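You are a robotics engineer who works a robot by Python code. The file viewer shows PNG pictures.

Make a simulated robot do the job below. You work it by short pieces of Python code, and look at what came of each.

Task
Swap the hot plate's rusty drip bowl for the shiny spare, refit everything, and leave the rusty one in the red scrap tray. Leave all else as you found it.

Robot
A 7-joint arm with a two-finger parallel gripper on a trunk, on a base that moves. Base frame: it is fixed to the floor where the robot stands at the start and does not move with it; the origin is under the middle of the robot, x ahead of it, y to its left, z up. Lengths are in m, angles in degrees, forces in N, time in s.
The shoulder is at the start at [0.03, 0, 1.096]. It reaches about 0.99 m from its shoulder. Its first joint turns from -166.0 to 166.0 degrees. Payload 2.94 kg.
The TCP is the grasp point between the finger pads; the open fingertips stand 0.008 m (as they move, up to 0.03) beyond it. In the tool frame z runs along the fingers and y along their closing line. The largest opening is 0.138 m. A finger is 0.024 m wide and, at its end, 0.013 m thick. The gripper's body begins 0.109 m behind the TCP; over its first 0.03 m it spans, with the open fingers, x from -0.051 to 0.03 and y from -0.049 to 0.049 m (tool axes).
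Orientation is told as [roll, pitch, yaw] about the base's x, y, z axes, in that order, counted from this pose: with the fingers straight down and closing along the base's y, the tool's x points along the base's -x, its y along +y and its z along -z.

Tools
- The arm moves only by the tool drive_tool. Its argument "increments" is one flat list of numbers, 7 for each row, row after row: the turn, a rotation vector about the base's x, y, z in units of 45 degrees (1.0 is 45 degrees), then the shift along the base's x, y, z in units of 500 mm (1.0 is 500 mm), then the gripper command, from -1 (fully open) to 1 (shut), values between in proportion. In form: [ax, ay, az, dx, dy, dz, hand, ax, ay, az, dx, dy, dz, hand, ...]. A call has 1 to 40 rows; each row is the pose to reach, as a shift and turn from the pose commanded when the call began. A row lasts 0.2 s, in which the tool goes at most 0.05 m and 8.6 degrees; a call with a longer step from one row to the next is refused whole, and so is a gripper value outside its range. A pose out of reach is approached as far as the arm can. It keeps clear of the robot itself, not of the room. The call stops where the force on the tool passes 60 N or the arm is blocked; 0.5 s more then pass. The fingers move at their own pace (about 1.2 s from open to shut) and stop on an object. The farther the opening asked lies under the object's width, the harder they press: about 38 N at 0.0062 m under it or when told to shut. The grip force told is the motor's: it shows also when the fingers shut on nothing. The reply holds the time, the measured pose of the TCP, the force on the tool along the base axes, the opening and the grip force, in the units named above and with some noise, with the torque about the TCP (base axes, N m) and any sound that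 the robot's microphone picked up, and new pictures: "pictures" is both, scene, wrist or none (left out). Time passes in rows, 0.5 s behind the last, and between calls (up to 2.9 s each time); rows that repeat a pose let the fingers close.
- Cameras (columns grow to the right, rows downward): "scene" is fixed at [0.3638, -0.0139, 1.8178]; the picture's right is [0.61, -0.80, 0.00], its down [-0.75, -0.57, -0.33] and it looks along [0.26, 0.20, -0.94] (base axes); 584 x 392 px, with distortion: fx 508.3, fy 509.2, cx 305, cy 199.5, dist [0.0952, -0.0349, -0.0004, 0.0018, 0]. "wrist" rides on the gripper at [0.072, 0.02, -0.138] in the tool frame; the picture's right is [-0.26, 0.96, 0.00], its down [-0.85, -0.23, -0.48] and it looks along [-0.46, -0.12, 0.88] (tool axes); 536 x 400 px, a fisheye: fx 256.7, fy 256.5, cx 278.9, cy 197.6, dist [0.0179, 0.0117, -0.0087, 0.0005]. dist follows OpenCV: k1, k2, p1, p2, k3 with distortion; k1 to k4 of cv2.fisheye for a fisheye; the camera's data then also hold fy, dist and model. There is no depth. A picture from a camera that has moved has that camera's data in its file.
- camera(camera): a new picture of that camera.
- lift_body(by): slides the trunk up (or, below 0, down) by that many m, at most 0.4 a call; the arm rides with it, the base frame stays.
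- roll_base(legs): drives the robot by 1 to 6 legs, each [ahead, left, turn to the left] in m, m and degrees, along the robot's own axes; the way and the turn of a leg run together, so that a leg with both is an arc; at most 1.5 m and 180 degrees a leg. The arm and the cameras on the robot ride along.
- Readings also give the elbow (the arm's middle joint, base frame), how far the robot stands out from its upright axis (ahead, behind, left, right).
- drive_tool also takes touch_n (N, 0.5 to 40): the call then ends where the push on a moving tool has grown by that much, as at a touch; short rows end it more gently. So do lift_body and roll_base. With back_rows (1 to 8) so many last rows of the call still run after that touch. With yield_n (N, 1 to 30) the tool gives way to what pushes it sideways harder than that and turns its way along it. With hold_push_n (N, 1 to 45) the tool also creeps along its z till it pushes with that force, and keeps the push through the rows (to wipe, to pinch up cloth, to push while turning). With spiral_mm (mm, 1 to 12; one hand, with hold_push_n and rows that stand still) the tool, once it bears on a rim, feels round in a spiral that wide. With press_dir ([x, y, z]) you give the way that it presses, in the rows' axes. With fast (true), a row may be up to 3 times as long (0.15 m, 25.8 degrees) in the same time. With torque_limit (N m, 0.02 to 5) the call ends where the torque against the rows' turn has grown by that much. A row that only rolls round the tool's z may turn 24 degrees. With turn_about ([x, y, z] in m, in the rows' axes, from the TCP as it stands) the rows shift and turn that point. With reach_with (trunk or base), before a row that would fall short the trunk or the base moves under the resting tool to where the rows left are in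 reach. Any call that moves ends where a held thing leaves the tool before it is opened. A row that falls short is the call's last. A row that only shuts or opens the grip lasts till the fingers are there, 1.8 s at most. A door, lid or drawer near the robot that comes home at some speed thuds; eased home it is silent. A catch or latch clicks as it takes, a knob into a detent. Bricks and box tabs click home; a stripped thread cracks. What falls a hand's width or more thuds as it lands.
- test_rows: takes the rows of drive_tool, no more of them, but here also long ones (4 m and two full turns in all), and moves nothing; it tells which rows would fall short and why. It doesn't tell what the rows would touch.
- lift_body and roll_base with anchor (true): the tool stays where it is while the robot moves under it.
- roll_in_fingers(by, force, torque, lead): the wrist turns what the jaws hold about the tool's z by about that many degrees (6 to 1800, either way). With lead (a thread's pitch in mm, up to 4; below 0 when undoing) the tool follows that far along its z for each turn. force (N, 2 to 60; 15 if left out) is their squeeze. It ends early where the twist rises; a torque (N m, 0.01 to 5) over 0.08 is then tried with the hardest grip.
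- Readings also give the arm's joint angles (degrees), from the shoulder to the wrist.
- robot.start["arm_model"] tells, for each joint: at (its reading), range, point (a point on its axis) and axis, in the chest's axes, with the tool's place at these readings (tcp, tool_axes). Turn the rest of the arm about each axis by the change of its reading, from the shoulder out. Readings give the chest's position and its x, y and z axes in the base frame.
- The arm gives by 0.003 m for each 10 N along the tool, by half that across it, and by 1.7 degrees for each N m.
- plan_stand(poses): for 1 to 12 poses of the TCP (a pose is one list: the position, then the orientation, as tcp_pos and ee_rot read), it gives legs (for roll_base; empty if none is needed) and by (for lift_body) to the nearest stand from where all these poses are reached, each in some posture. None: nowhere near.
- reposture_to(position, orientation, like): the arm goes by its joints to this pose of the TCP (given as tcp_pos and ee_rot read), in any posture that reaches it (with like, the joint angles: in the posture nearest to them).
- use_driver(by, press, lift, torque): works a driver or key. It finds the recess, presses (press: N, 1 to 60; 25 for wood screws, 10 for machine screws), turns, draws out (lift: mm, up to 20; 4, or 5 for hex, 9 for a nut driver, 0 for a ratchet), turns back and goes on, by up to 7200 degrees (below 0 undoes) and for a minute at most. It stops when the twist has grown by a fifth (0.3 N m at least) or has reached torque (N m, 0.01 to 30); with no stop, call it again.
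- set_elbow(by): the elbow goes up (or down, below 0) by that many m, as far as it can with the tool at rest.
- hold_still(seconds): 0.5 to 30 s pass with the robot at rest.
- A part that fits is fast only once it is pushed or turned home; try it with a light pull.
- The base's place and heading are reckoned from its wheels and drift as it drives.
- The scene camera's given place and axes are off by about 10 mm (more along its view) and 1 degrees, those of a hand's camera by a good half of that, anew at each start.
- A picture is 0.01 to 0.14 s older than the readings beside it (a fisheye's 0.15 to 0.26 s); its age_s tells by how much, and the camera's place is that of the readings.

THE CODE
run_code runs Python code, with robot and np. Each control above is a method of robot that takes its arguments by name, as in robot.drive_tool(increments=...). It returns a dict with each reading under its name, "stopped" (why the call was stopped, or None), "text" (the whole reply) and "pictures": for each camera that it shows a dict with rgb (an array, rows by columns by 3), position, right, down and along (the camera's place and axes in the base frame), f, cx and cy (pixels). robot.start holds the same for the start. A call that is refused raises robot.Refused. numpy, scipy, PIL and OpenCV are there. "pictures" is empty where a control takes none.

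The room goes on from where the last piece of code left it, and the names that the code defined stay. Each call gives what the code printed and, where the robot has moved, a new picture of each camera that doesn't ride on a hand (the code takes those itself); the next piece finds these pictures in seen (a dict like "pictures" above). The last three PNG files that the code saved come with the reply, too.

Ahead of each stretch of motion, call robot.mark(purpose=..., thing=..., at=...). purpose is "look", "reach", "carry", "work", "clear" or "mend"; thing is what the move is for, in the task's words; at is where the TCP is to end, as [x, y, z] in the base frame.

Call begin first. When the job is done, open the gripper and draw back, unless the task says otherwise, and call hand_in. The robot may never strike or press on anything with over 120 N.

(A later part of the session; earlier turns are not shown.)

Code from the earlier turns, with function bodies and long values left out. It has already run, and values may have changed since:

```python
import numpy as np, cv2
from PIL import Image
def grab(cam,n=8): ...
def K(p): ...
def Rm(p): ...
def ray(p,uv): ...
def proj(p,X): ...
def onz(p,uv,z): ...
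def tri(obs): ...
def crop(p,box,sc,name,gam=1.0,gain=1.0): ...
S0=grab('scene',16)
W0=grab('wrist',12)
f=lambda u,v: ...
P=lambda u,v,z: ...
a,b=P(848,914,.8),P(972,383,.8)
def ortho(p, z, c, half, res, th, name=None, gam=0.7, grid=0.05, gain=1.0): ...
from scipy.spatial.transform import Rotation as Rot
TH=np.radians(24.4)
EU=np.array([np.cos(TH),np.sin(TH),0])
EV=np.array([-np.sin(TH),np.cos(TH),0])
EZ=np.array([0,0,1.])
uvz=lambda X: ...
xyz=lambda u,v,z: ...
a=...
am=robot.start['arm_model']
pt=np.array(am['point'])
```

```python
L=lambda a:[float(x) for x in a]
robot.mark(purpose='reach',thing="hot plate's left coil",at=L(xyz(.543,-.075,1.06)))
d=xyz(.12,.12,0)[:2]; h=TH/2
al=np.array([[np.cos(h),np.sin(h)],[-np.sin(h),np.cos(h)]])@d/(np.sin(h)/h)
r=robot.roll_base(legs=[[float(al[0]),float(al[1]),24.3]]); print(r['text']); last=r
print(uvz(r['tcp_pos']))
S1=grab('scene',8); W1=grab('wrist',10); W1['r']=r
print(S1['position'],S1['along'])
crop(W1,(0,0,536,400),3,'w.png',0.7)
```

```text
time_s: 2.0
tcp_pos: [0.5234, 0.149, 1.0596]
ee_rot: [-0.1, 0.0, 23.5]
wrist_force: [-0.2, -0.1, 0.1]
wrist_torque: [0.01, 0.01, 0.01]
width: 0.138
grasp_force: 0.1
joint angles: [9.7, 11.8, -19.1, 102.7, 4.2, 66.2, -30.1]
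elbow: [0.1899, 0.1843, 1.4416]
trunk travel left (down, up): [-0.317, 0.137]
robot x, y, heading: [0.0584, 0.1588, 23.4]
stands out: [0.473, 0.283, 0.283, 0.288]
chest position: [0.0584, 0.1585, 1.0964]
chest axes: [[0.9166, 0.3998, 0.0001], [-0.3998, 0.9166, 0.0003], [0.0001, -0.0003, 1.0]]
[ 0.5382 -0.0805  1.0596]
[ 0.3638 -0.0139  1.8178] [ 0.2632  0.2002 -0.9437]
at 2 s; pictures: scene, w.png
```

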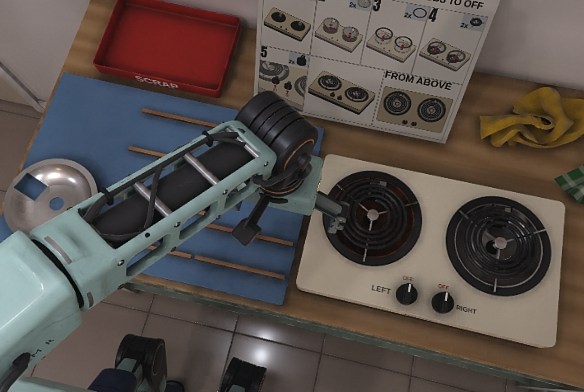

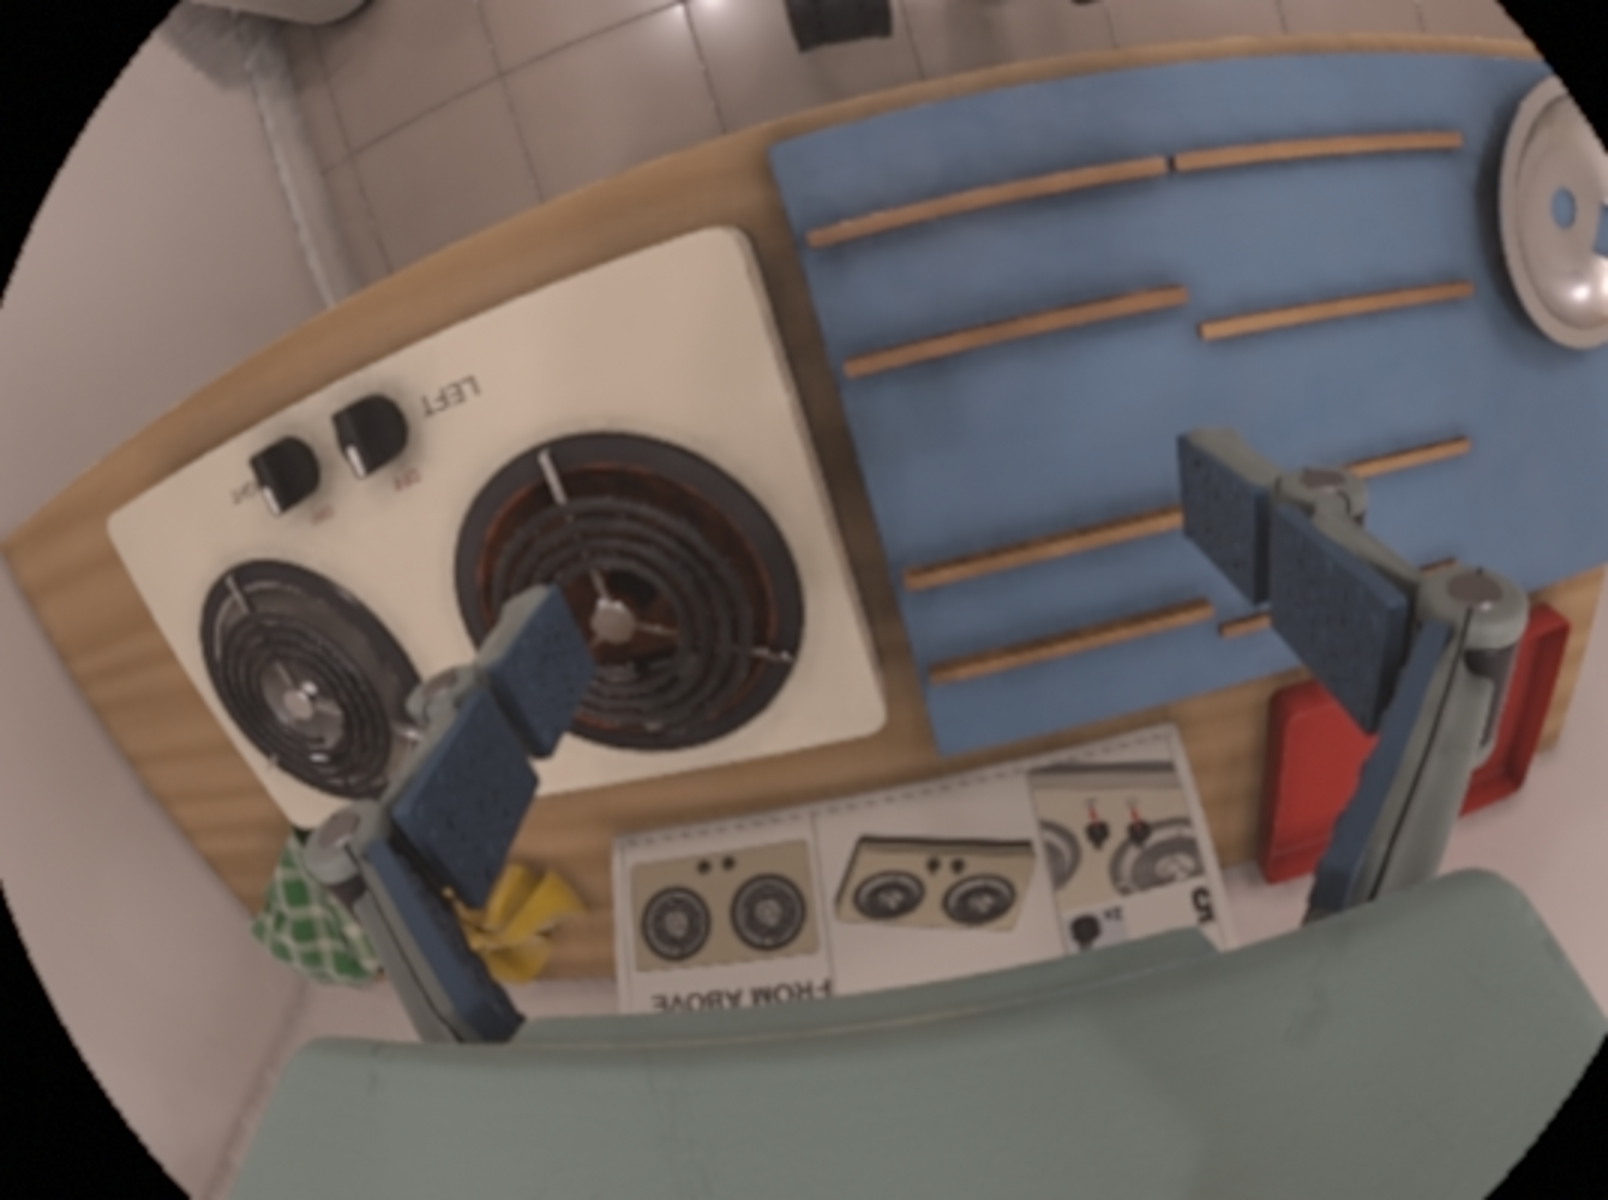

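```python
def T(*o):
    X,e=tri([(p,f(*a)) for p,a in o]); return uvz(X),e
print('hubL',T((S0,(1119,644)),(W1,(610,622))))
print('hubR',T((S0,(1501,730)),(W1,(296,703))),T((W0,(1040,883)),(W1,(296,703))))
print('knobL',T((S0,(1229,862)),(W1,(356,461))),T((W0,(1178,650)),(W1,(356,461))))
print('mat',T((S0,(848,914)),(W1,(768,146))),T((W0,(1355,265)),(W1,(768,146))))
print('mat2',T((S0,(972,383)),(W1,(942,757))))
print('hole',T((S0,(170,611)),(W1,(1563,208))))
print('c2',T((S0,(853,832)),(W1,(808,239))),T((W0,(1405,332)),(W1,(808,239))))
print('c1',T((S0,(617,675)),(W1,(1187,295))))
print('r1',T((S0,(614,640)),(W1,(1202,332))))
crop(W1,(145,135,275,260),9,'b.png',0.55)
```

```text
hubL (array([ 0.6392, -0.2285,  0.8592]), [0.0131, 0.0131])
hubR (array([ 0.633 , -0.469 ,  0.8677]), [0.0136, 0.0136]) (array([ 0.6092, -0.4399,  0.8912]), [0.002, 0.002])
knobL (array([ 0.5072, -0.3089,  0.8921]), [0.0133, 0.0133]) (array([ 0.4944, -0.2955,  0.9056]), [0.0022, 0.0022])
mat (array([ 0.4368, -0.0866,  0.8739]), [0.0086, 0.0086]) (array([ 0.4276, -0.0836,  0.8167]), [0.0016, 0.0016])
mat2 (array([ 0.8863, -0.0859,  0.7202]), [0.0062, 0.0062])
hole (array([0.5362, 0.4093, 0.8116]), [0.011, 0.011])
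c2 (array([ 0.4794, -0.0805,  0.9017]), [0.0091, 0.0091]) (array([ 0.4755, -0.0772,  0.8277]), [0.0003, 0.0003])
c1 (array([0.5465, 0.086 , 0.8654]), [0.0107, 0.0107])
r1 (array([0.5784, 0.1084, 0.8221]), [0.0124, 0.0124])
at 2 s; pictures: b.png
```

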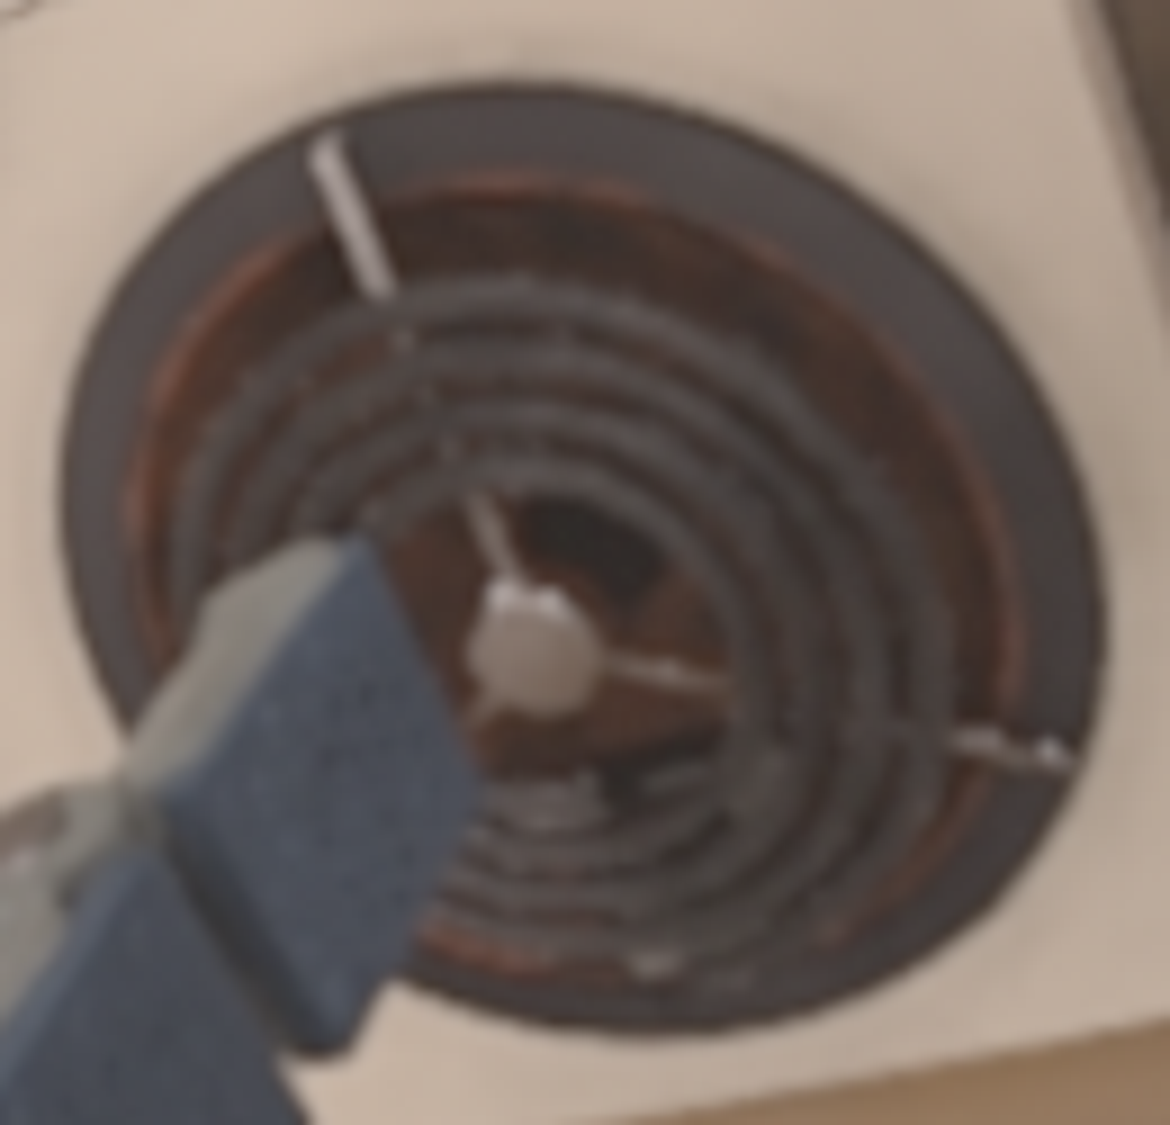

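```python
from scipy.spatial.transform import Slerp
R0=np.diag([-1.,1,-1])
def RE(e): return Rot.from_euler('xyz',e,degrees=True)
def RY(yaw=0,pitch=0,roll=0): return Rot.from_euler('z',np.degrees(TH),degrees=True)*RE([roll,pitch,yaw])
cmd={'p':np.array(last['tcp_pos']),'R':RE([0,0,23.55]),'g':-1.0}
gw=lambda w:float(np.clip(1-2*w/0.138,-1,1))
def path(wps,step=0.04,astep=7.0,blend=0.03,minrows=2,ease=True):
    # wps: list of (pos, Rot or None, g or None)
    ps=[cmd['p']];Rs=[cmd['R']];gs=[cmd['g']]
    for p,R_,g in wps:
        ps.append(np.array(p,float));Rs.append(Rs[-1] if R_ is None else R_);gs.append(gs[-1] if g is None else g)
    cost=[max(np.linalg.norm(ps[i+1]-ps[i])/step,np.degrees((Rs[i+1]*Rs[i].inv()).magnitude())/astep,1e-3) for i in range(len(wps))]
    s=np.r_[0,np.cumsum(cost)]; sl=Slerp(s,Rot.concatenate(Rs)); ps=np.array(ps)
    n=max(minrows,int(np.ceil(s[-1]+(1.9 if ease else 0))))
    w=np.ones(n)
    if ease:
        for i,k in enumerate((.35,.72)):
            if i<n: w[i]=min(w[i],k); w[-1-i]=min(w[-1-i],k)
    ts=np.cumsum(w)/w.sum()*s[-1]; ts[-1]=s[-1]
    lin=lambda t:np.array([np.interp(t,s,ps[:,k]) for k in range(3)])
    out=[]
    for t in ts:
        p=lin(t)
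        for i in range(1,len(s)-1):
            b=min(blend/step,cost[i-1]/2,cost[i]/2)
            if abs(t-s[i])<b:
                a=(t-s[i]+b)/(2*b); p=(1-a)**2*lin(s[i]-b)+2*a*(1-a)*ps[i]+a*a*lin(s[i]+b)
        out.append((p,sl(min(t,s[-1])),float(np.interp(t,s,gs))))
    return out
def rows(poses):
    inc=[]
    for p,R_,g in poses:
        inc+=L(np.degrees((R_*cmd['R'].inv()).as_rotvec())/45)+L((p-cmd['p'])/0.5)+[float(g)]
    return inc
def show(r):
    e=(Rot.from_euler('z',-TH)*RE(r['ee_rot'])).as_euler('xyz',degrees=True).round(1)
    print('t',r['time_s'],'uvz',uvz(r['tcp_pos']),'rot',e,'F',uvz(r['wrist_force']).round(1),'T',uvz(r['wrist_torque']).round(2),'w',r['width'],'gf',r['grasp_force'],'stop',r['stopped'])
    known=('time_s','tcp_pos','ee_rot','wrist_force','wrist_torque','width','grasp_force','joint angles','elbow','trunk travel','robot x','stands out','chest')
    for l in r['text'].split('\n'):
        if not l.startswith(known): print('   >',l)
def drive(poses,**kw):
    global last
    r=robot.drive_tool(increments=rows(poses),**kw); last=r; show(r)
    if r['stopped']:
        cmd['p']=np.array(r['tcp_pos']); cmd['R']=RE(r['ee_rot']) if (poses[-1][1]*cmd['R'].inv()).magnitude()>1e-4 else cmd['R']; cmd['g']=poses[-1][2]
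    else: cmd['p'],cmd['R'],cmd['g']=poses[-1]
    return r
def go(*wps,step=0.04,astep=7.0,blend=0.03,hold=0,**kw):
    ps=path(wps,step,astep,blend); return drive(ps+[ps[-1]]*hold,**kw)
def test(*wps): print(robot.test_rows(increments=rows(path(wps)))['text'])
def wpic(name='w.png',n=10):
    W=grab('wrist',n); W['r']=last; W['cmd']=dict(cmd)
    if name: crop(W,(0,0,536,400),3,name,0.65)
    return W
print(uvz(onz(W1,f(610,622),0.888)))
tg=xyz(.612,-.213,.975)
robot.mark(purpose='reach',thing="hot plate's left coil",at=L(xyz(.612,-.213,.90)))
go((tg,RY(0),gw(0.04)))
W2=wpic()
```

```text
[[ 0.6118 -0.2156  0.888 ]]
t 4.3 uvz [ 0.6146 -0.2119  0.975 ] rot [-0.2  0.1  0.2] F [ 0.5 -0.  -0.1] T [-0.    0.02  0.02] w 0.0406 gf 0.0 stop None
   > joints allow a turn about the tool's z of: [240.0, -170.0]
at 4 s; pictures: scene, w.png
```

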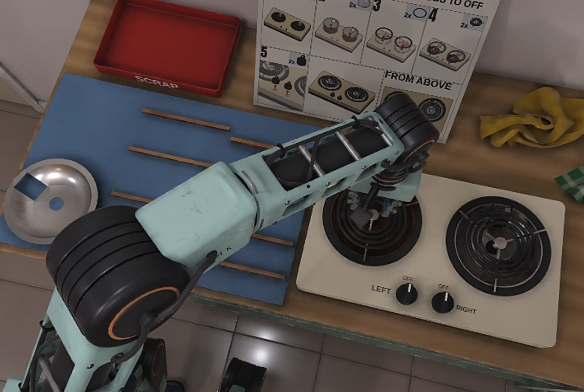

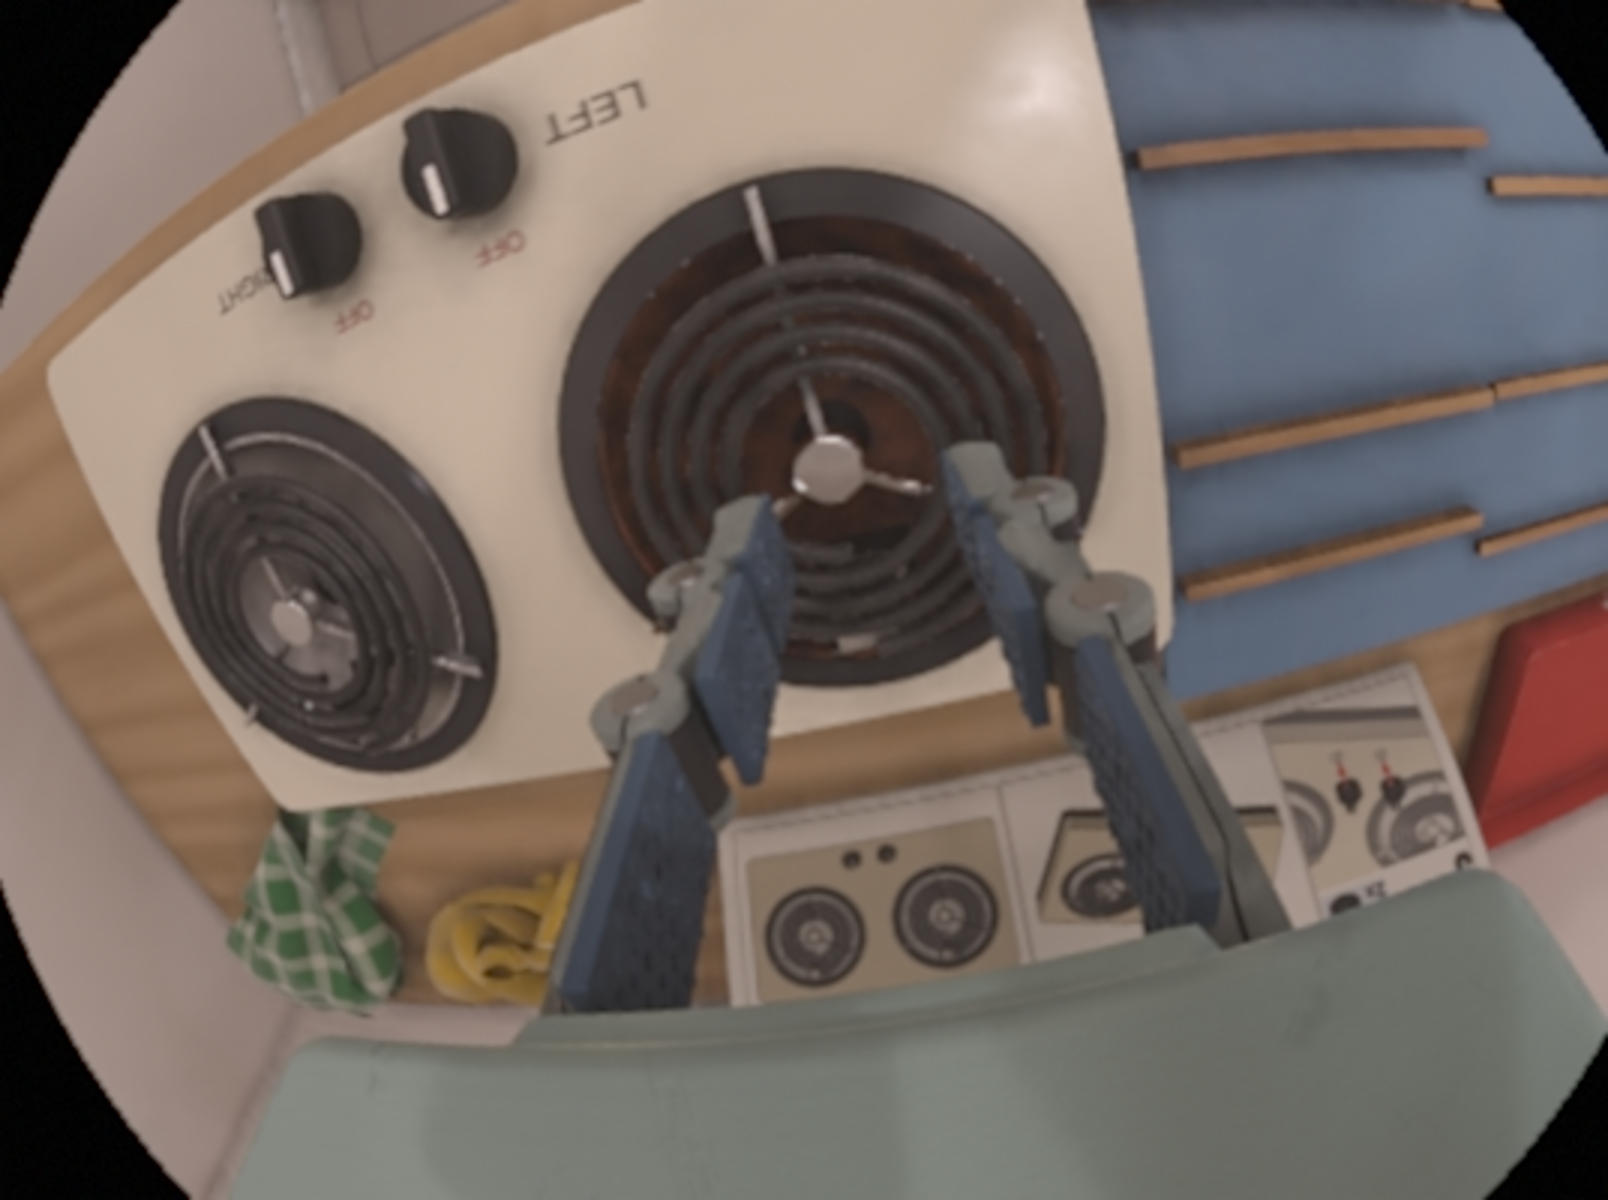

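```python
for i in range(4):
    r=robot.camera(camera='wrist'); p=r['pictures']['wrist']; print(p['position'],p['along'],list(r.keys()))
def tiles(items,name,half=12,sc=12,cols=6,gam=0.65):
    ims=[]
    for lab,p,uv in items:
        n=2*half*sc; g=(np.arange(n)-n/2+.5)/sc
        X,Y=np.meshgrid(g+uv[0],g+uv[1])
        im=np.clip(cv2.remap((255*(p['rgb']/255.)**gam).astype(np.float32),X.astype(np.float32),Y.astype(np.float32),cv2.INTER_CUBIC),0,255).astype(np.uint8)
        cv2.drawMarker(im,(n//2,n//2),(0,255,0),cv2.MARKER_CROSS,14,1); cv2.putText(im,lab,(3,14),0,0.5,(255,255,0),1); im[0]=0; im[:,0]=0
        ims.append(im)
    while len(ims)%cols: ims.append(ims[0]*0)
    Image.fromarray(np.vstack([np.hstack(ims[i:i+cols]) for i in range(0,len(ims),cols)])).save(name)
V={'S0':S0,'W0':W0,'W1':W1,'W2':W2}
O={'hubL':{'S0':(1119,644),'W1':(612,625),'W2':(828,470)},
'hubR':{'S0':(1502,729),'W0':(1040,885),'W1':(296,703),'W2':(291,622)},
'knobL':{'S0':(1229,863),'W0':(1178,650),'W1':(356,461),'W2':(435,190)},
'knobR':{'S0':(1339,890),'W0':(1072,718),'W1':(270,498),'W2':(282,274)},
'mat1':{'S0':(848,914),'W0':(1355,265),'W1':(768,146)},
'c1R':{'S0':(878,732),'W1':(846,369),'W2':(1139,159)},
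'c1L':{'S0':(617,675),'W1':(1187,295),'W2':(1486,138)},
'c2R':{'S0':(853,832),'W0':(1408,334),'W1':(808,239)},
'c3R':{'S0':(919,556),'W1':(907,582),'W2':(1180,460)},
'c4R':{'S0':(941,468),'W1':(932,676),'W2':(1186,592)},
'c4L':{'S0':(693,416),'W1':(1211,610),'W2':(1481,518)},
'r1R':{'S0':(614,639),'W1':(1202,332),'W2':(1492,186)},
'r1L':{'S0':(335,579),'W1':(1472,289)},
'r2L':{'S0':(288,707),'W1':(1461,141)},
'hole':{'S0':(170,611),'W1':(1563,208)},
'spF':{'S0':(1092,785),'W1':(543,451),'W2':(751,188)},
'spFR':{'S0':(1484,875),'W0':(963,800),'W1':(229,579),'W2':(204,426)},
'offL':{'S0':(1224,836),'W1':(406,481),'W2':(500,248)},
'offR':{'S0':(1330,859),'W1':(320,513),'W2':(354,317)},
'cardA':{'S0':(1191,311),'W0':(1548,778),'W1':(768,910),'W2':(946,916)},
'cardB':{'S0':(1294,331),'W0':(1488,806),'W1':(676,923),'W2':(815,936)},
}
O={k:{v:f(*a) for v,a in d.items()} for k,d in O.items()}
it=[(k+' '+v,V[v],a) for k,d in O.items() for v,a in d.items()]
tiles(it[:35],'a.png',10,12,7); tiles(it[35:],'b.png',10,12,7)
FT=[('o-y+x',W1,f(556,586)),('o-y-x',W1,f(597,668)),('o+y+x',W1,f(1177,435)),('o+y-x',W1,f(1183,533)),('40-y+x',W2,f(768,494)),('40-y-x',W2,f(796,570)),('40+y+x',W2,f(942,450)),('40+y-x',W2,f(956,535))]
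FT+=[(a,W0,c) for a,b,c in FT[:4]]
tiles(FT,'c.png',16,12,4)
```

```text
[0.5734 0.0498 1.1129] [ 0.4699  0.0747 -0.8796] ['stopped', 'text', 'taken', 'pictures']
[0.5734 0.0498 1.1129] [ 0.4699  0.0747 -0.8796] ['stopped', 'text', 'taken', 'pictures']
[0.5734 0.0498 1.1129] [ 0.4699  0.0747 -0.8796] ['stopped', 'text', 'taken', 'pictures']
[0.5734 0.0498 1.1129] [ 0.4699  0.0747 -0.8796] ['stopped', 'text', 'taken', 'pictures']
at 4 s; pictures: a.png, b.png, c.png
```

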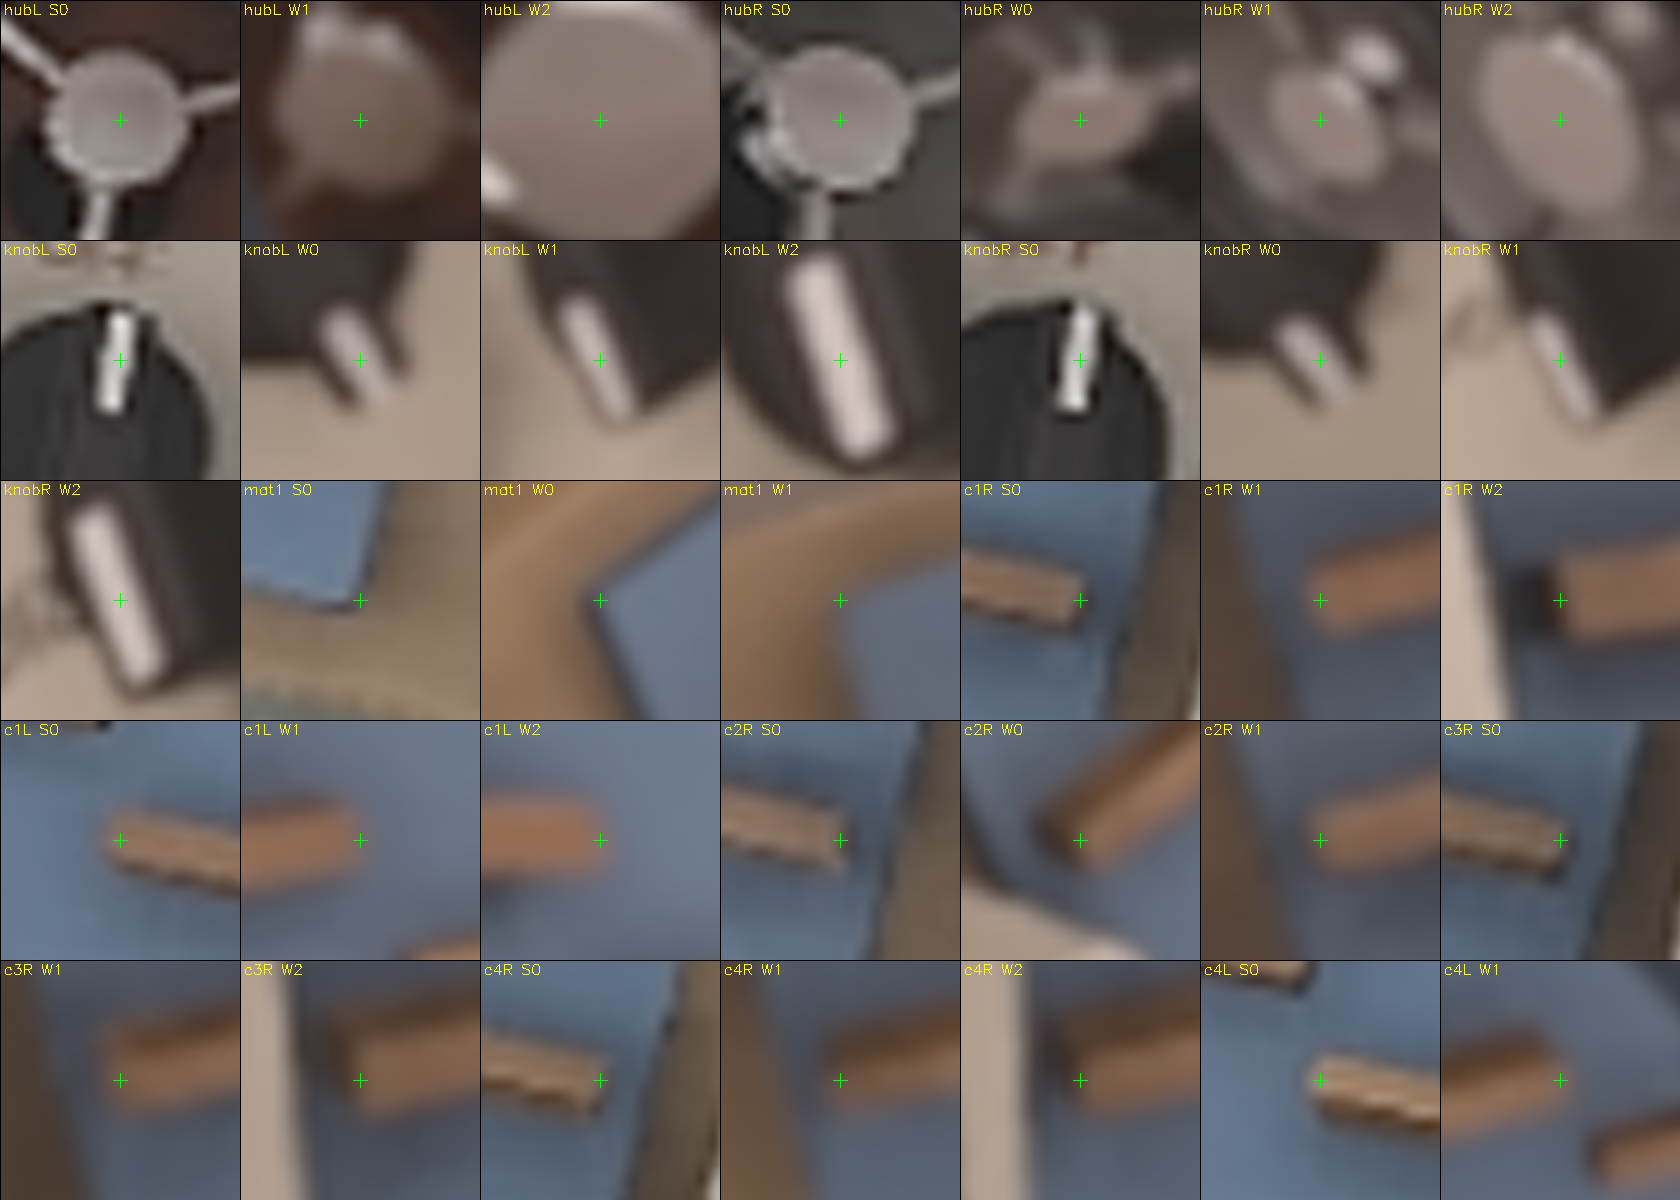

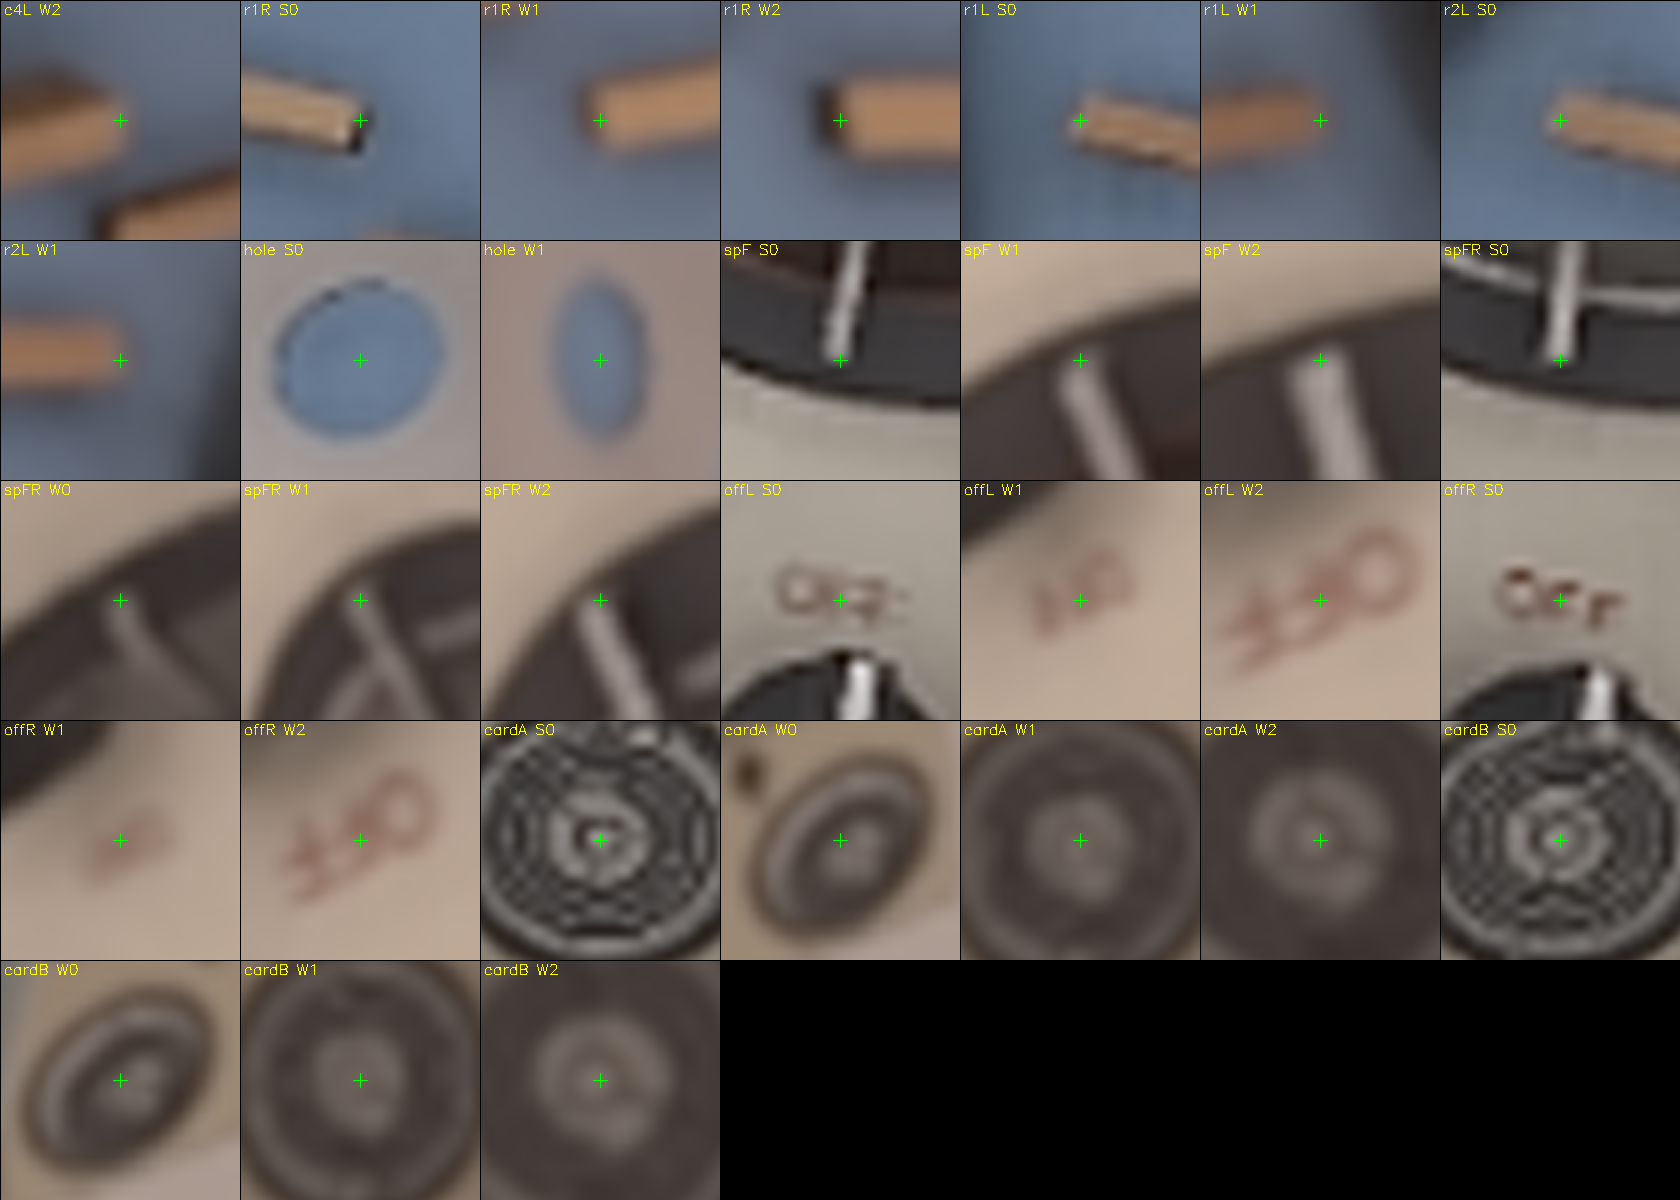

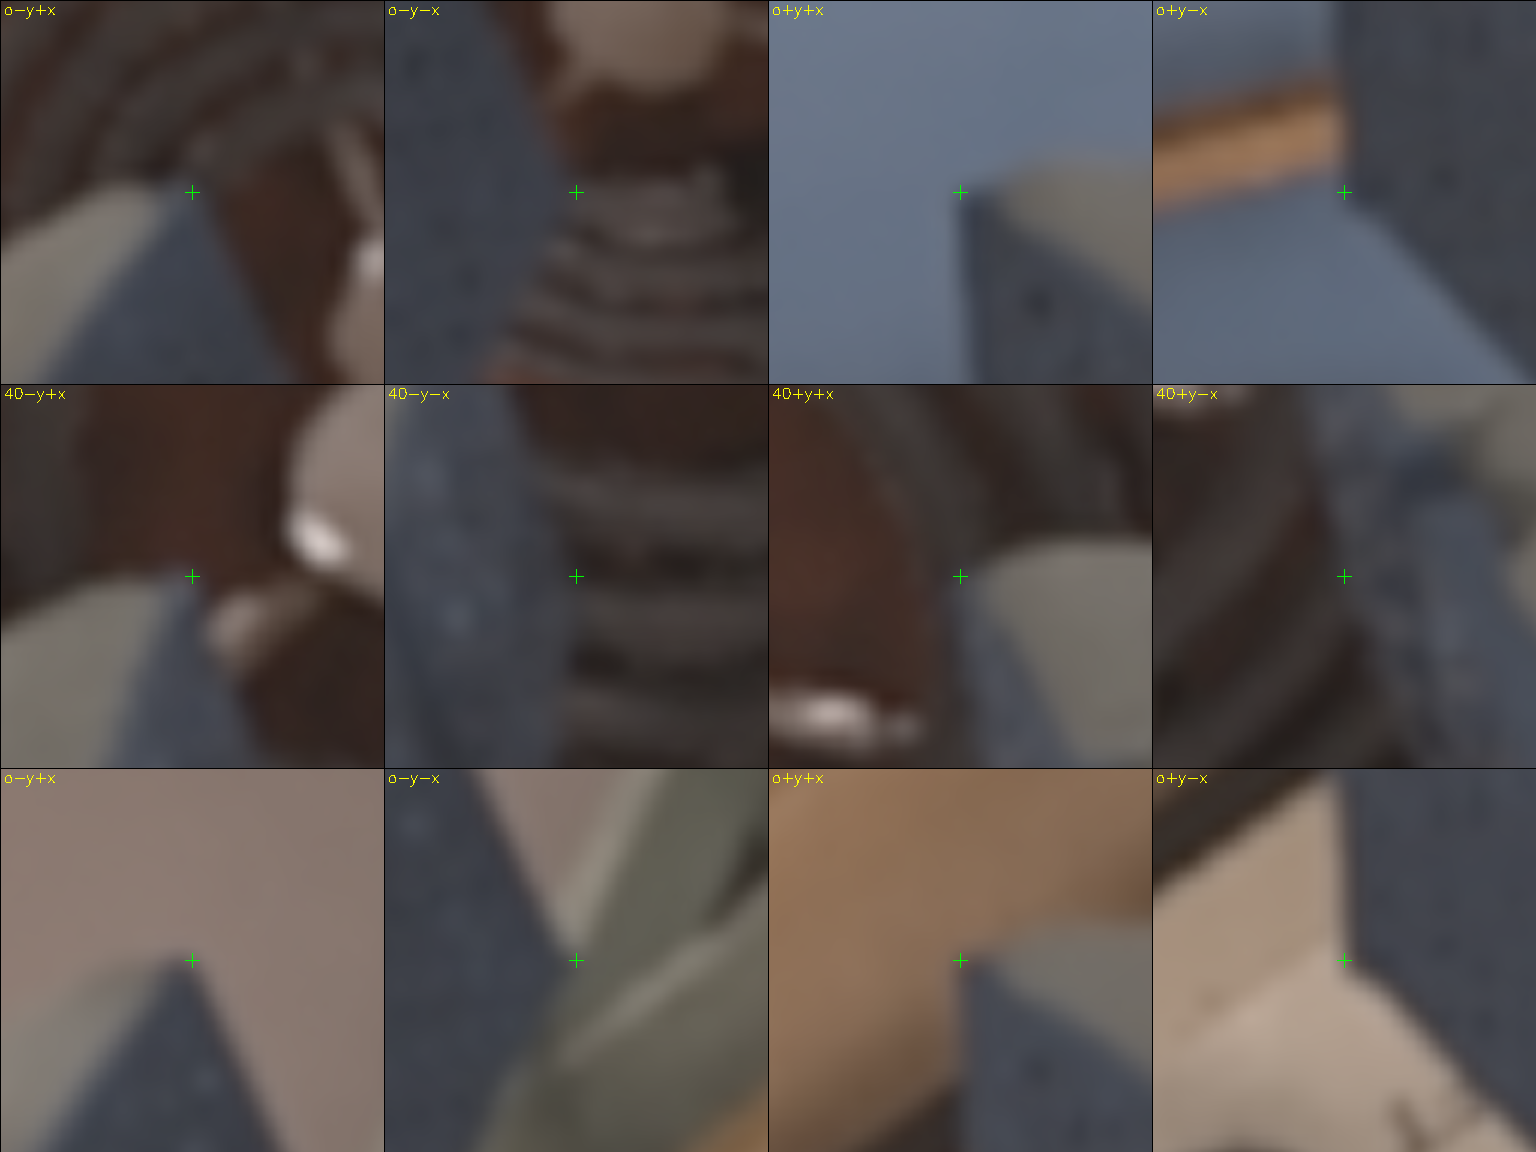

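```python
from scipy.optimize import least_squares
W0['r']=robot.start
ex=[]
for W in (W0,W1,W2):
    Rt=RE(W['r']['ee_rot']).as_matrix()@R0
    ex.append((Rt.T@(W['position']-np.array(W['r']['tcp_pos'])),Rt.T@Rm(W))); print(ex[-1][0].round(4),ex[-1][1].T.round(4).tolist())
tc0=np.mean([e[0] for e in ex],0); Rc0=Rot.from_matrix([e[1] for e in ex]).mean().as_matrix()
def adj(k,v,dx,dy): O[k][v]=(O[k][v][0]+dx/12,O[k][v][1]+dy/12)
adj('hubL','S0',0,-3);adj('hubL','W1',2,0);adj('hubR','S0',2,-3);adj('hubR','W0',3,0);adj('hubR','W1',5,3);adj('knobL','S0',-4,2);adj('knobL','W1',-2,0);adj('knobR','S0',-2,-2);adj('knobR','W0',-3,1);adj('knobR','W1',4,6);adj('knobR','W2',-2,-5);adj('knobL','W2',-2,-3)
adj('mat1','S0',-8,8);adj('mat1','W0',-3,-5);adj('mat1','W1',-7,0);adj('c1R','S0',3,-3);adj('c1R','W1',-8,2);adj('c1L','S0',-12,-9);adj('c2R','S0',5,0);adj('c2R','W0',-3,10);adj('c2R','W1',-6,2);adj('c3R','S0',3,2);adj('c3R','W1',-12,8);adj('c3R','W2',-5,5);adj('c4R','W1',-6,12);adj('c4R','W2',-2,10);adj('c4L','S0',-8,-5);adj('c4L','W1',5,-2);adj('c4L','W2',5,0);adj('r1R','S0',-3,3);adj('r1R','W1',-5,0);adj('r1R','W2',4,-2);adj('r1L','S0',-2,-7);adj('r1L','W1',5,-5);adj('r2L','S0',-8,-7);adj('r2L','W1',3,-6);adj('spF','W1',-3,-5);adj('spF','W2',-6,-6);adj('spFR','W1',-5,-8);adj('spFR','W2',-8,0);adj('hole','S0',-2,0)
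FO=[((.012,-.069),0,f(556,585)),((-.012,-.069),0,f(597,669)),((.012,.069),0,f(1176,435)),((-.012,.069),0,f(1183,536)),((.012,-.0203),1,f(768,493)),((.012,.0203),1,f(941,450)),((-.012,-.0203),1,f(798,574))]
def toolpose(W):
    Rt=Rot.from_matrix(Rm(W)).as_matrix()@Rc0.T; return W['position']-Rt@tc0,Rt
def mk(p,pos,R_):
    q=dict(p); q['position']=pos; q['right'],q['down'],q['along']=R_.T; return q
rv=lambda a:Rot.from_rotvec(a).as_matrix()
CAL={'w':np.zeros(6),'s':np.zeros(6)}
def cal(p,d=np.zeros(6),w=None,s=None):
    w=CAL['w'] if w is None else w; s=CAL['s'] if s is None else s
    if p['model']!='fisheye': return mk(p,p['position']+s[:3],rv(s[3:])@Rm(p))
    t,Rt=toolpose(p); t=t+d[:3]; Rt=rv(d[3:])@Rt
    q=mk(p,t+Rt@(tc0+w[:3]),Rt@rv(w[3:])@Rc0); q['tool']=(t,Rt); return q
def toolcam(p,w=None):
    w=CAL['w'] if w is None else w
    return mk(p,tc0+w[:3],rv(w[3:])@Rc0)
SAMEZ=[['hubL','hubR'],['knobL','knobR'],['c1R','c1L','c2R','c3R','c4R','c4L'],['r1R','r1L','r2L'],['spF','spFR'],['offL','offR']]
FIXZ={}
def BA(verbose=True):
    global C,PT
    ks=[k for k in O if len(O[k])>1]; ws=[v for v in V if v[0]=='W']
    X0=[PT[k] if k in PT else tri([(cal(V[v]),a) for v,a in O[k].items()])[0] for k in ks]
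    x0=np.r_[CAL['w'],CAL['s'],.008,.029,np.zeros(6*len(ws)),np.ravel(X0)]
    def un(x):
        D={v:x[14+6*i:20+6*i] for i,v in enumerate(ws)}
        return {v:cal(V[v],D.get(v),x[:6],x[6:12]) for v in V},dict(zip(ks,x[14+6*len(ws):].reshape(-1,3))),D
    def res(x):
        C,X,D=un(x); r=[]
        for v in V:
            kk=[k for k in ks if v in O[k]]
            if kk: r.append(((proj(C[v],[X[k] for k in kk])-np.array([O[k][v] for k in kk]))/0.35).ravel())
        r.append(((proj(toolcam(W0,x[:6]),[(a[0],a[1],x[12+j]) for a,j,u in FO])-np.array([u for a,j,u in FO]))/0.8).ravel())
        r+= [x[:3]/.004,x[3:6]/.008,x[6:9]/.012,x[9:12]/.016,[(x[12]-.008)/.0006]]
        for v,d in D.items(): r.append(d/(np.array([.008,.008,.001,.002,.002,.01]) if v=='W0' else np.array([.0008]*3+[.002]*3)))
        for g in SAMEZ:
            z=np.array([X[k][2] for k in g]); r.append((z-z.mean())/.0005)
        for k,z in FIXZ.items(): r.append([(X[k][2]-z)/.0005])
        return np.concatenate(r)
    s=least_squares(res,x0,loss='soft_l1',f_scale=1.5,x_scale='jac'); C,PT,D=un(s.x); CAL['w']=s.x[:6]; CAL['s']=s.x[6:12]
    sd=np.sqrt(np.diag(np.linalg.inv(s.jac.T@s.jac)))
    print('rms',np.sqrt(np.mean(s.fun**2)),'w',s.x[:3].round(4),np.degrees(s.x[3:6]).round(2),'s',s.x[6:9].round(4),np.degrees(s.x[9:12]).round(2),'tip',s.x[12:14].round(4))
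    print('finger res',(proj(toolcam(W0),[(a[0],a[1],s.x[12+j]) for a,j,u in FO])-np.array([u for a,j,u in FO])).round(1).tolist())
    for v,d in D.items(): print(v,d[:3].round(4),np.degrees(d[3:]).round(2))
    if verbose:
        for i,k in enumerate(ks): print(k,uvz(PT[k]),sd[14+6*len(ws)+3*i:][:3].round(4),[round(float(np.linalg.norm(proj(C[v],PT[k])[0]-a)),1) for v,a in O[k].items()])
PT={}; BA()
```

```text
[ 0.0731  0.0215 -0.1379] [[-0.2635, 0.9646, -0.0005], [-0.848, -0.2318, -0.4765], [-0.4598, -0.125, 0.8792]]
[ 0.0719  0.0192 -0.1383] [[-0.261, 0.9654, -0.0009], [-0.8498, -0.2302, -0.4742], [-0.458, -0.1229, 0.8804]]
[ 0.0721  0.0202 -0.1378] [[-0.2627, 0.9648, -0.0007], [-0.8481, -0.2313, -0.4765], [-0.4599, -0.1246, 0.8792]]
rms 15.169411658211034 w [ 0.0003 -0.0074  0.001 ] [ 0.48 -1.03 -0.36] s [-0.0052  0.0024 -0.023 ] [-0.69  0.3  -0.02] tip [0.0079 0.0304]
finger res [[0.0, -0.4], [0.2, 0.1], [0.1, 0.1], [-0.0, 0.2], [0.4, -0.7], [-0.7, -0.2], [-0.1, 1.3]]
W0 [-0.0085  0.001   0.0003] [-0.07 -0.08 -2.35]
W1 [ 0.      0.0008 -0.0008] [ 0.   -0.05  0.09]
W2 [ 0.0001 -0.0009  0.0006] [ 0.02  0.12 -0.01]
hubL [ 0.6232 -0.2258  0.8833] [0.0015 0.001  0.0028] [0.1, 0.8, 0.4]
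hubR [ 0.623  -0.4612  0.8828] [0.0023 0.0024 0.0027] [0.3, 3.1, 0.2, 0.3]
knobL [ 0.5012 -0.3105  0.8966] [0.0012 0.0015 0.0023] [0.0, 0.4, 0.1, 0.1]
knobR [ 0.5009 -0.375   0.8958] [0.0014 0.0019 0.0024] [0.2, 0.4, 0.2, 0.1]
mat1 [ 0.4328 -0.0943  0.8101] [0.0014 0.0013 0.0033] [0.9, 0.6, 0.2]
c1R [ 0.5493 -0.0882  0.822 ] [0.0012 0.0011 0.0028] [0.1, 0.3, 0.2]
c1L [0.5497 0.0908 0.8219] [0.0015 0.0021 0.0028] [0.4, 0.2, 0.4]
c2R [ 0.4826 -0.088   0.8224] [0.0012 0.0012 0.0028] [0.4, 1.5, 0.2]
c3R [ 0.6741 -0.0878  0.8221] [0.0017 0.0014 0.0028] [0.2, 0.3, 0.2]
c4R [ 0.7411 -0.0874  0.8221] [0.0021 0.0016 0.0028] [0.1, 0.2, 0.2]
c4L [0.7405 0.0921 0.8224] [0.002  0.0027 0.0029] [0.2, 0.2, 0.5]
r1R [0.5725 0.0996 0.8145] [0.0016 0.0023 0.0032] [0.3, 0.2, 0.1]
r1L [0.573  0.2939 0.8147] [0.0022 0.0038 0.0032] [0.3, 0.4]
r2L [0.483  0.2934 0.8145] [0.0025 0.0035 0.0032] [0.2, 0.2]
hole [0.5282 0.3926 0.8087] [0.0027 0.0048 0.0042] [0.0, 0.0]
spF [ 0.5322 -0.2257  0.8759] [0.0011 0.0011 0.0026] [0.8, 0.5, 0.4]
spFR [ 0.5329 -0.462   0.8755] [0.0019 0.0025 0.0026] [0.6, 2.6, 0.3, 0.2]
offL [ 0.5235 -0.3105  0.8664] [0.0013 0.0015 0.0027] [0.3, 0.6, 0.2]
offR [ 0.5235 -0.3747  0.8663] [0.0015 0.002  0.0027] [0.2, 0.6, 0.2]
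cardA [ 0.869  -0.2296  0.8722] [0.0034 0.0016 0.0032] [0.7, 49.3, 0.4, 0.3]
cardB [ 0.8692 -0.299   0.872 ] [0.0037 0.0016 0.0033] [0.9, 54.9, 0.1, 0.2]
at 4 s; pictures: none, as the robot has not moved
```

```python
del O['cardA']['W0'],O['cardB']['W0']
BA()
h=PT['hubL']
a=ortho(C['W2'],h[2]-.005,h,(.11,.11),.00025,TH,None,0.55,0.01); b=ortho(C['S0'],h[2]-.005,h,(.11,.11),.00025,TH,None,0.55,0.01)
Image.fromarray(np.hstack([a,b])).save('a.png')
crop(W2,(45,125,175,265),9,'b.png',0.5)
```

```text
rms 0.6460523757203659 w [-0.0015 -0.0072  0.0003] [ 0.55 -0.36 -0.35] s [-0.0015  0.0005 -0.0228] [-0.64  0.59  0.09] tip [0.008  0.0309]
finger res [[0.0, -0.6], [0.1, 0.1], [-0.0, 0.1], [0.0, 0.3], [0.5, -0.8], [-0.8, -0.2], [-0.1, 1.4]]
W0 [ 0.0001 -0.0041 -0.0002] [-0.01  0.   -0.32]
W1 [ 0.0003  0.0013 -0.0001] [-0.02 -0.08  0.12]
W2 [-0.0003 -0.0012  0.0002] [ 0.01  0.06 -0.04]
hubL [ 0.6212 -0.2257  0.8848] [0.0014 0.0011 0.0025] [0.1, 0.4, 0.3]
hubR [ 0.621  -0.4593  0.8845] [0.0022 0.0023 0.0025] [0.1, 0.3, 0.2, 0.2]
knobL [ 0.5    -0.3104  0.8984] [0.0011 0.0016 0.0023] [0.2, 0.2, 0.1, 0.1]
knobR [ 0.4998 -0.3742  0.8983] [0.0014 0.0019 0.0023] [0.1, 0.2, 0.3, 0.1]
mat1 [ 0.4299 -0.0946  0.8048] [0.0013 0.0013 0.0032] [0.1, 0.1, 0.1]
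c1R [ 0.5477 -0.0879  0.8196] [0.0011 0.0013 0.0028] [0.3, 0.3, 0.2]
c1L [0.5481 0.0919 0.8194] [0.0015 0.0022 0.0029] [0.3, 0.2, 0.1]
c2R [ 0.4804 -0.0881  0.8194] [0.0011 0.0013 0.0029] [0.2, 0.1, 0.0]
c3R [ 0.6729 -0.0877  0.8194] [0.0017 0.0015 0.0028] [0.3, 0.3, 0.2]
c4R [ 0.7398 -0.0874  0.8193] [0.0021 0.0017 0.0028] [0.3, 0.1, 0.3]
c4L [0.7392 0.0926 0.8195] [0.002  0.0027 0.0029] [0.1, 0.2, 0.3]
r1R [0.5707 0.0999 0.8134] [0.0015 0.0024 0.0032] [0.3, 0.1, 0.1]
r1L [0.5709 0.2946 0.8136] [0.0021 0.0038 0.0033] [0.3, 0.3]
r2L [0.4809 0.2944 0.8135] [0.0023 0.0036 0.0032] [0.2, 0.2]
hole [0.526  0.3937 0.8076] [0.0027 0.0048 0.0042] [0.0, 0.0]
spF [ 0.5307 -0.2255  0.8784] [0.001  0.0012 0.0025] [0.6, 0.5, 0.2]
spFR [ 0.5314 -0.4599  0.8785] [0.0018 0.0024 0.0025] [0.1, 1.6, 0.2, 0.3]
offL [ 0.522  -0.3102  0.8681] [0.0013 0.0016 0.0026] [0.4, 0.6, 0.1]
offR [ 0.522  -0.3742  0.8681] [0.0015 0.002  0.0026] [0.2, 0.6, 0.2]
cardA [ 0.8699 -0.2306  0.8673] [0.0033 0.0017 0.0031] [0.1, 0.3, 0.3]
cardB [ 0.8702 -0.3005  0.8672] [0.0036 0.0017 0.0031] [0.1, 0.2, 0.0]
at 4 s; pictures: a.png, b.png
```

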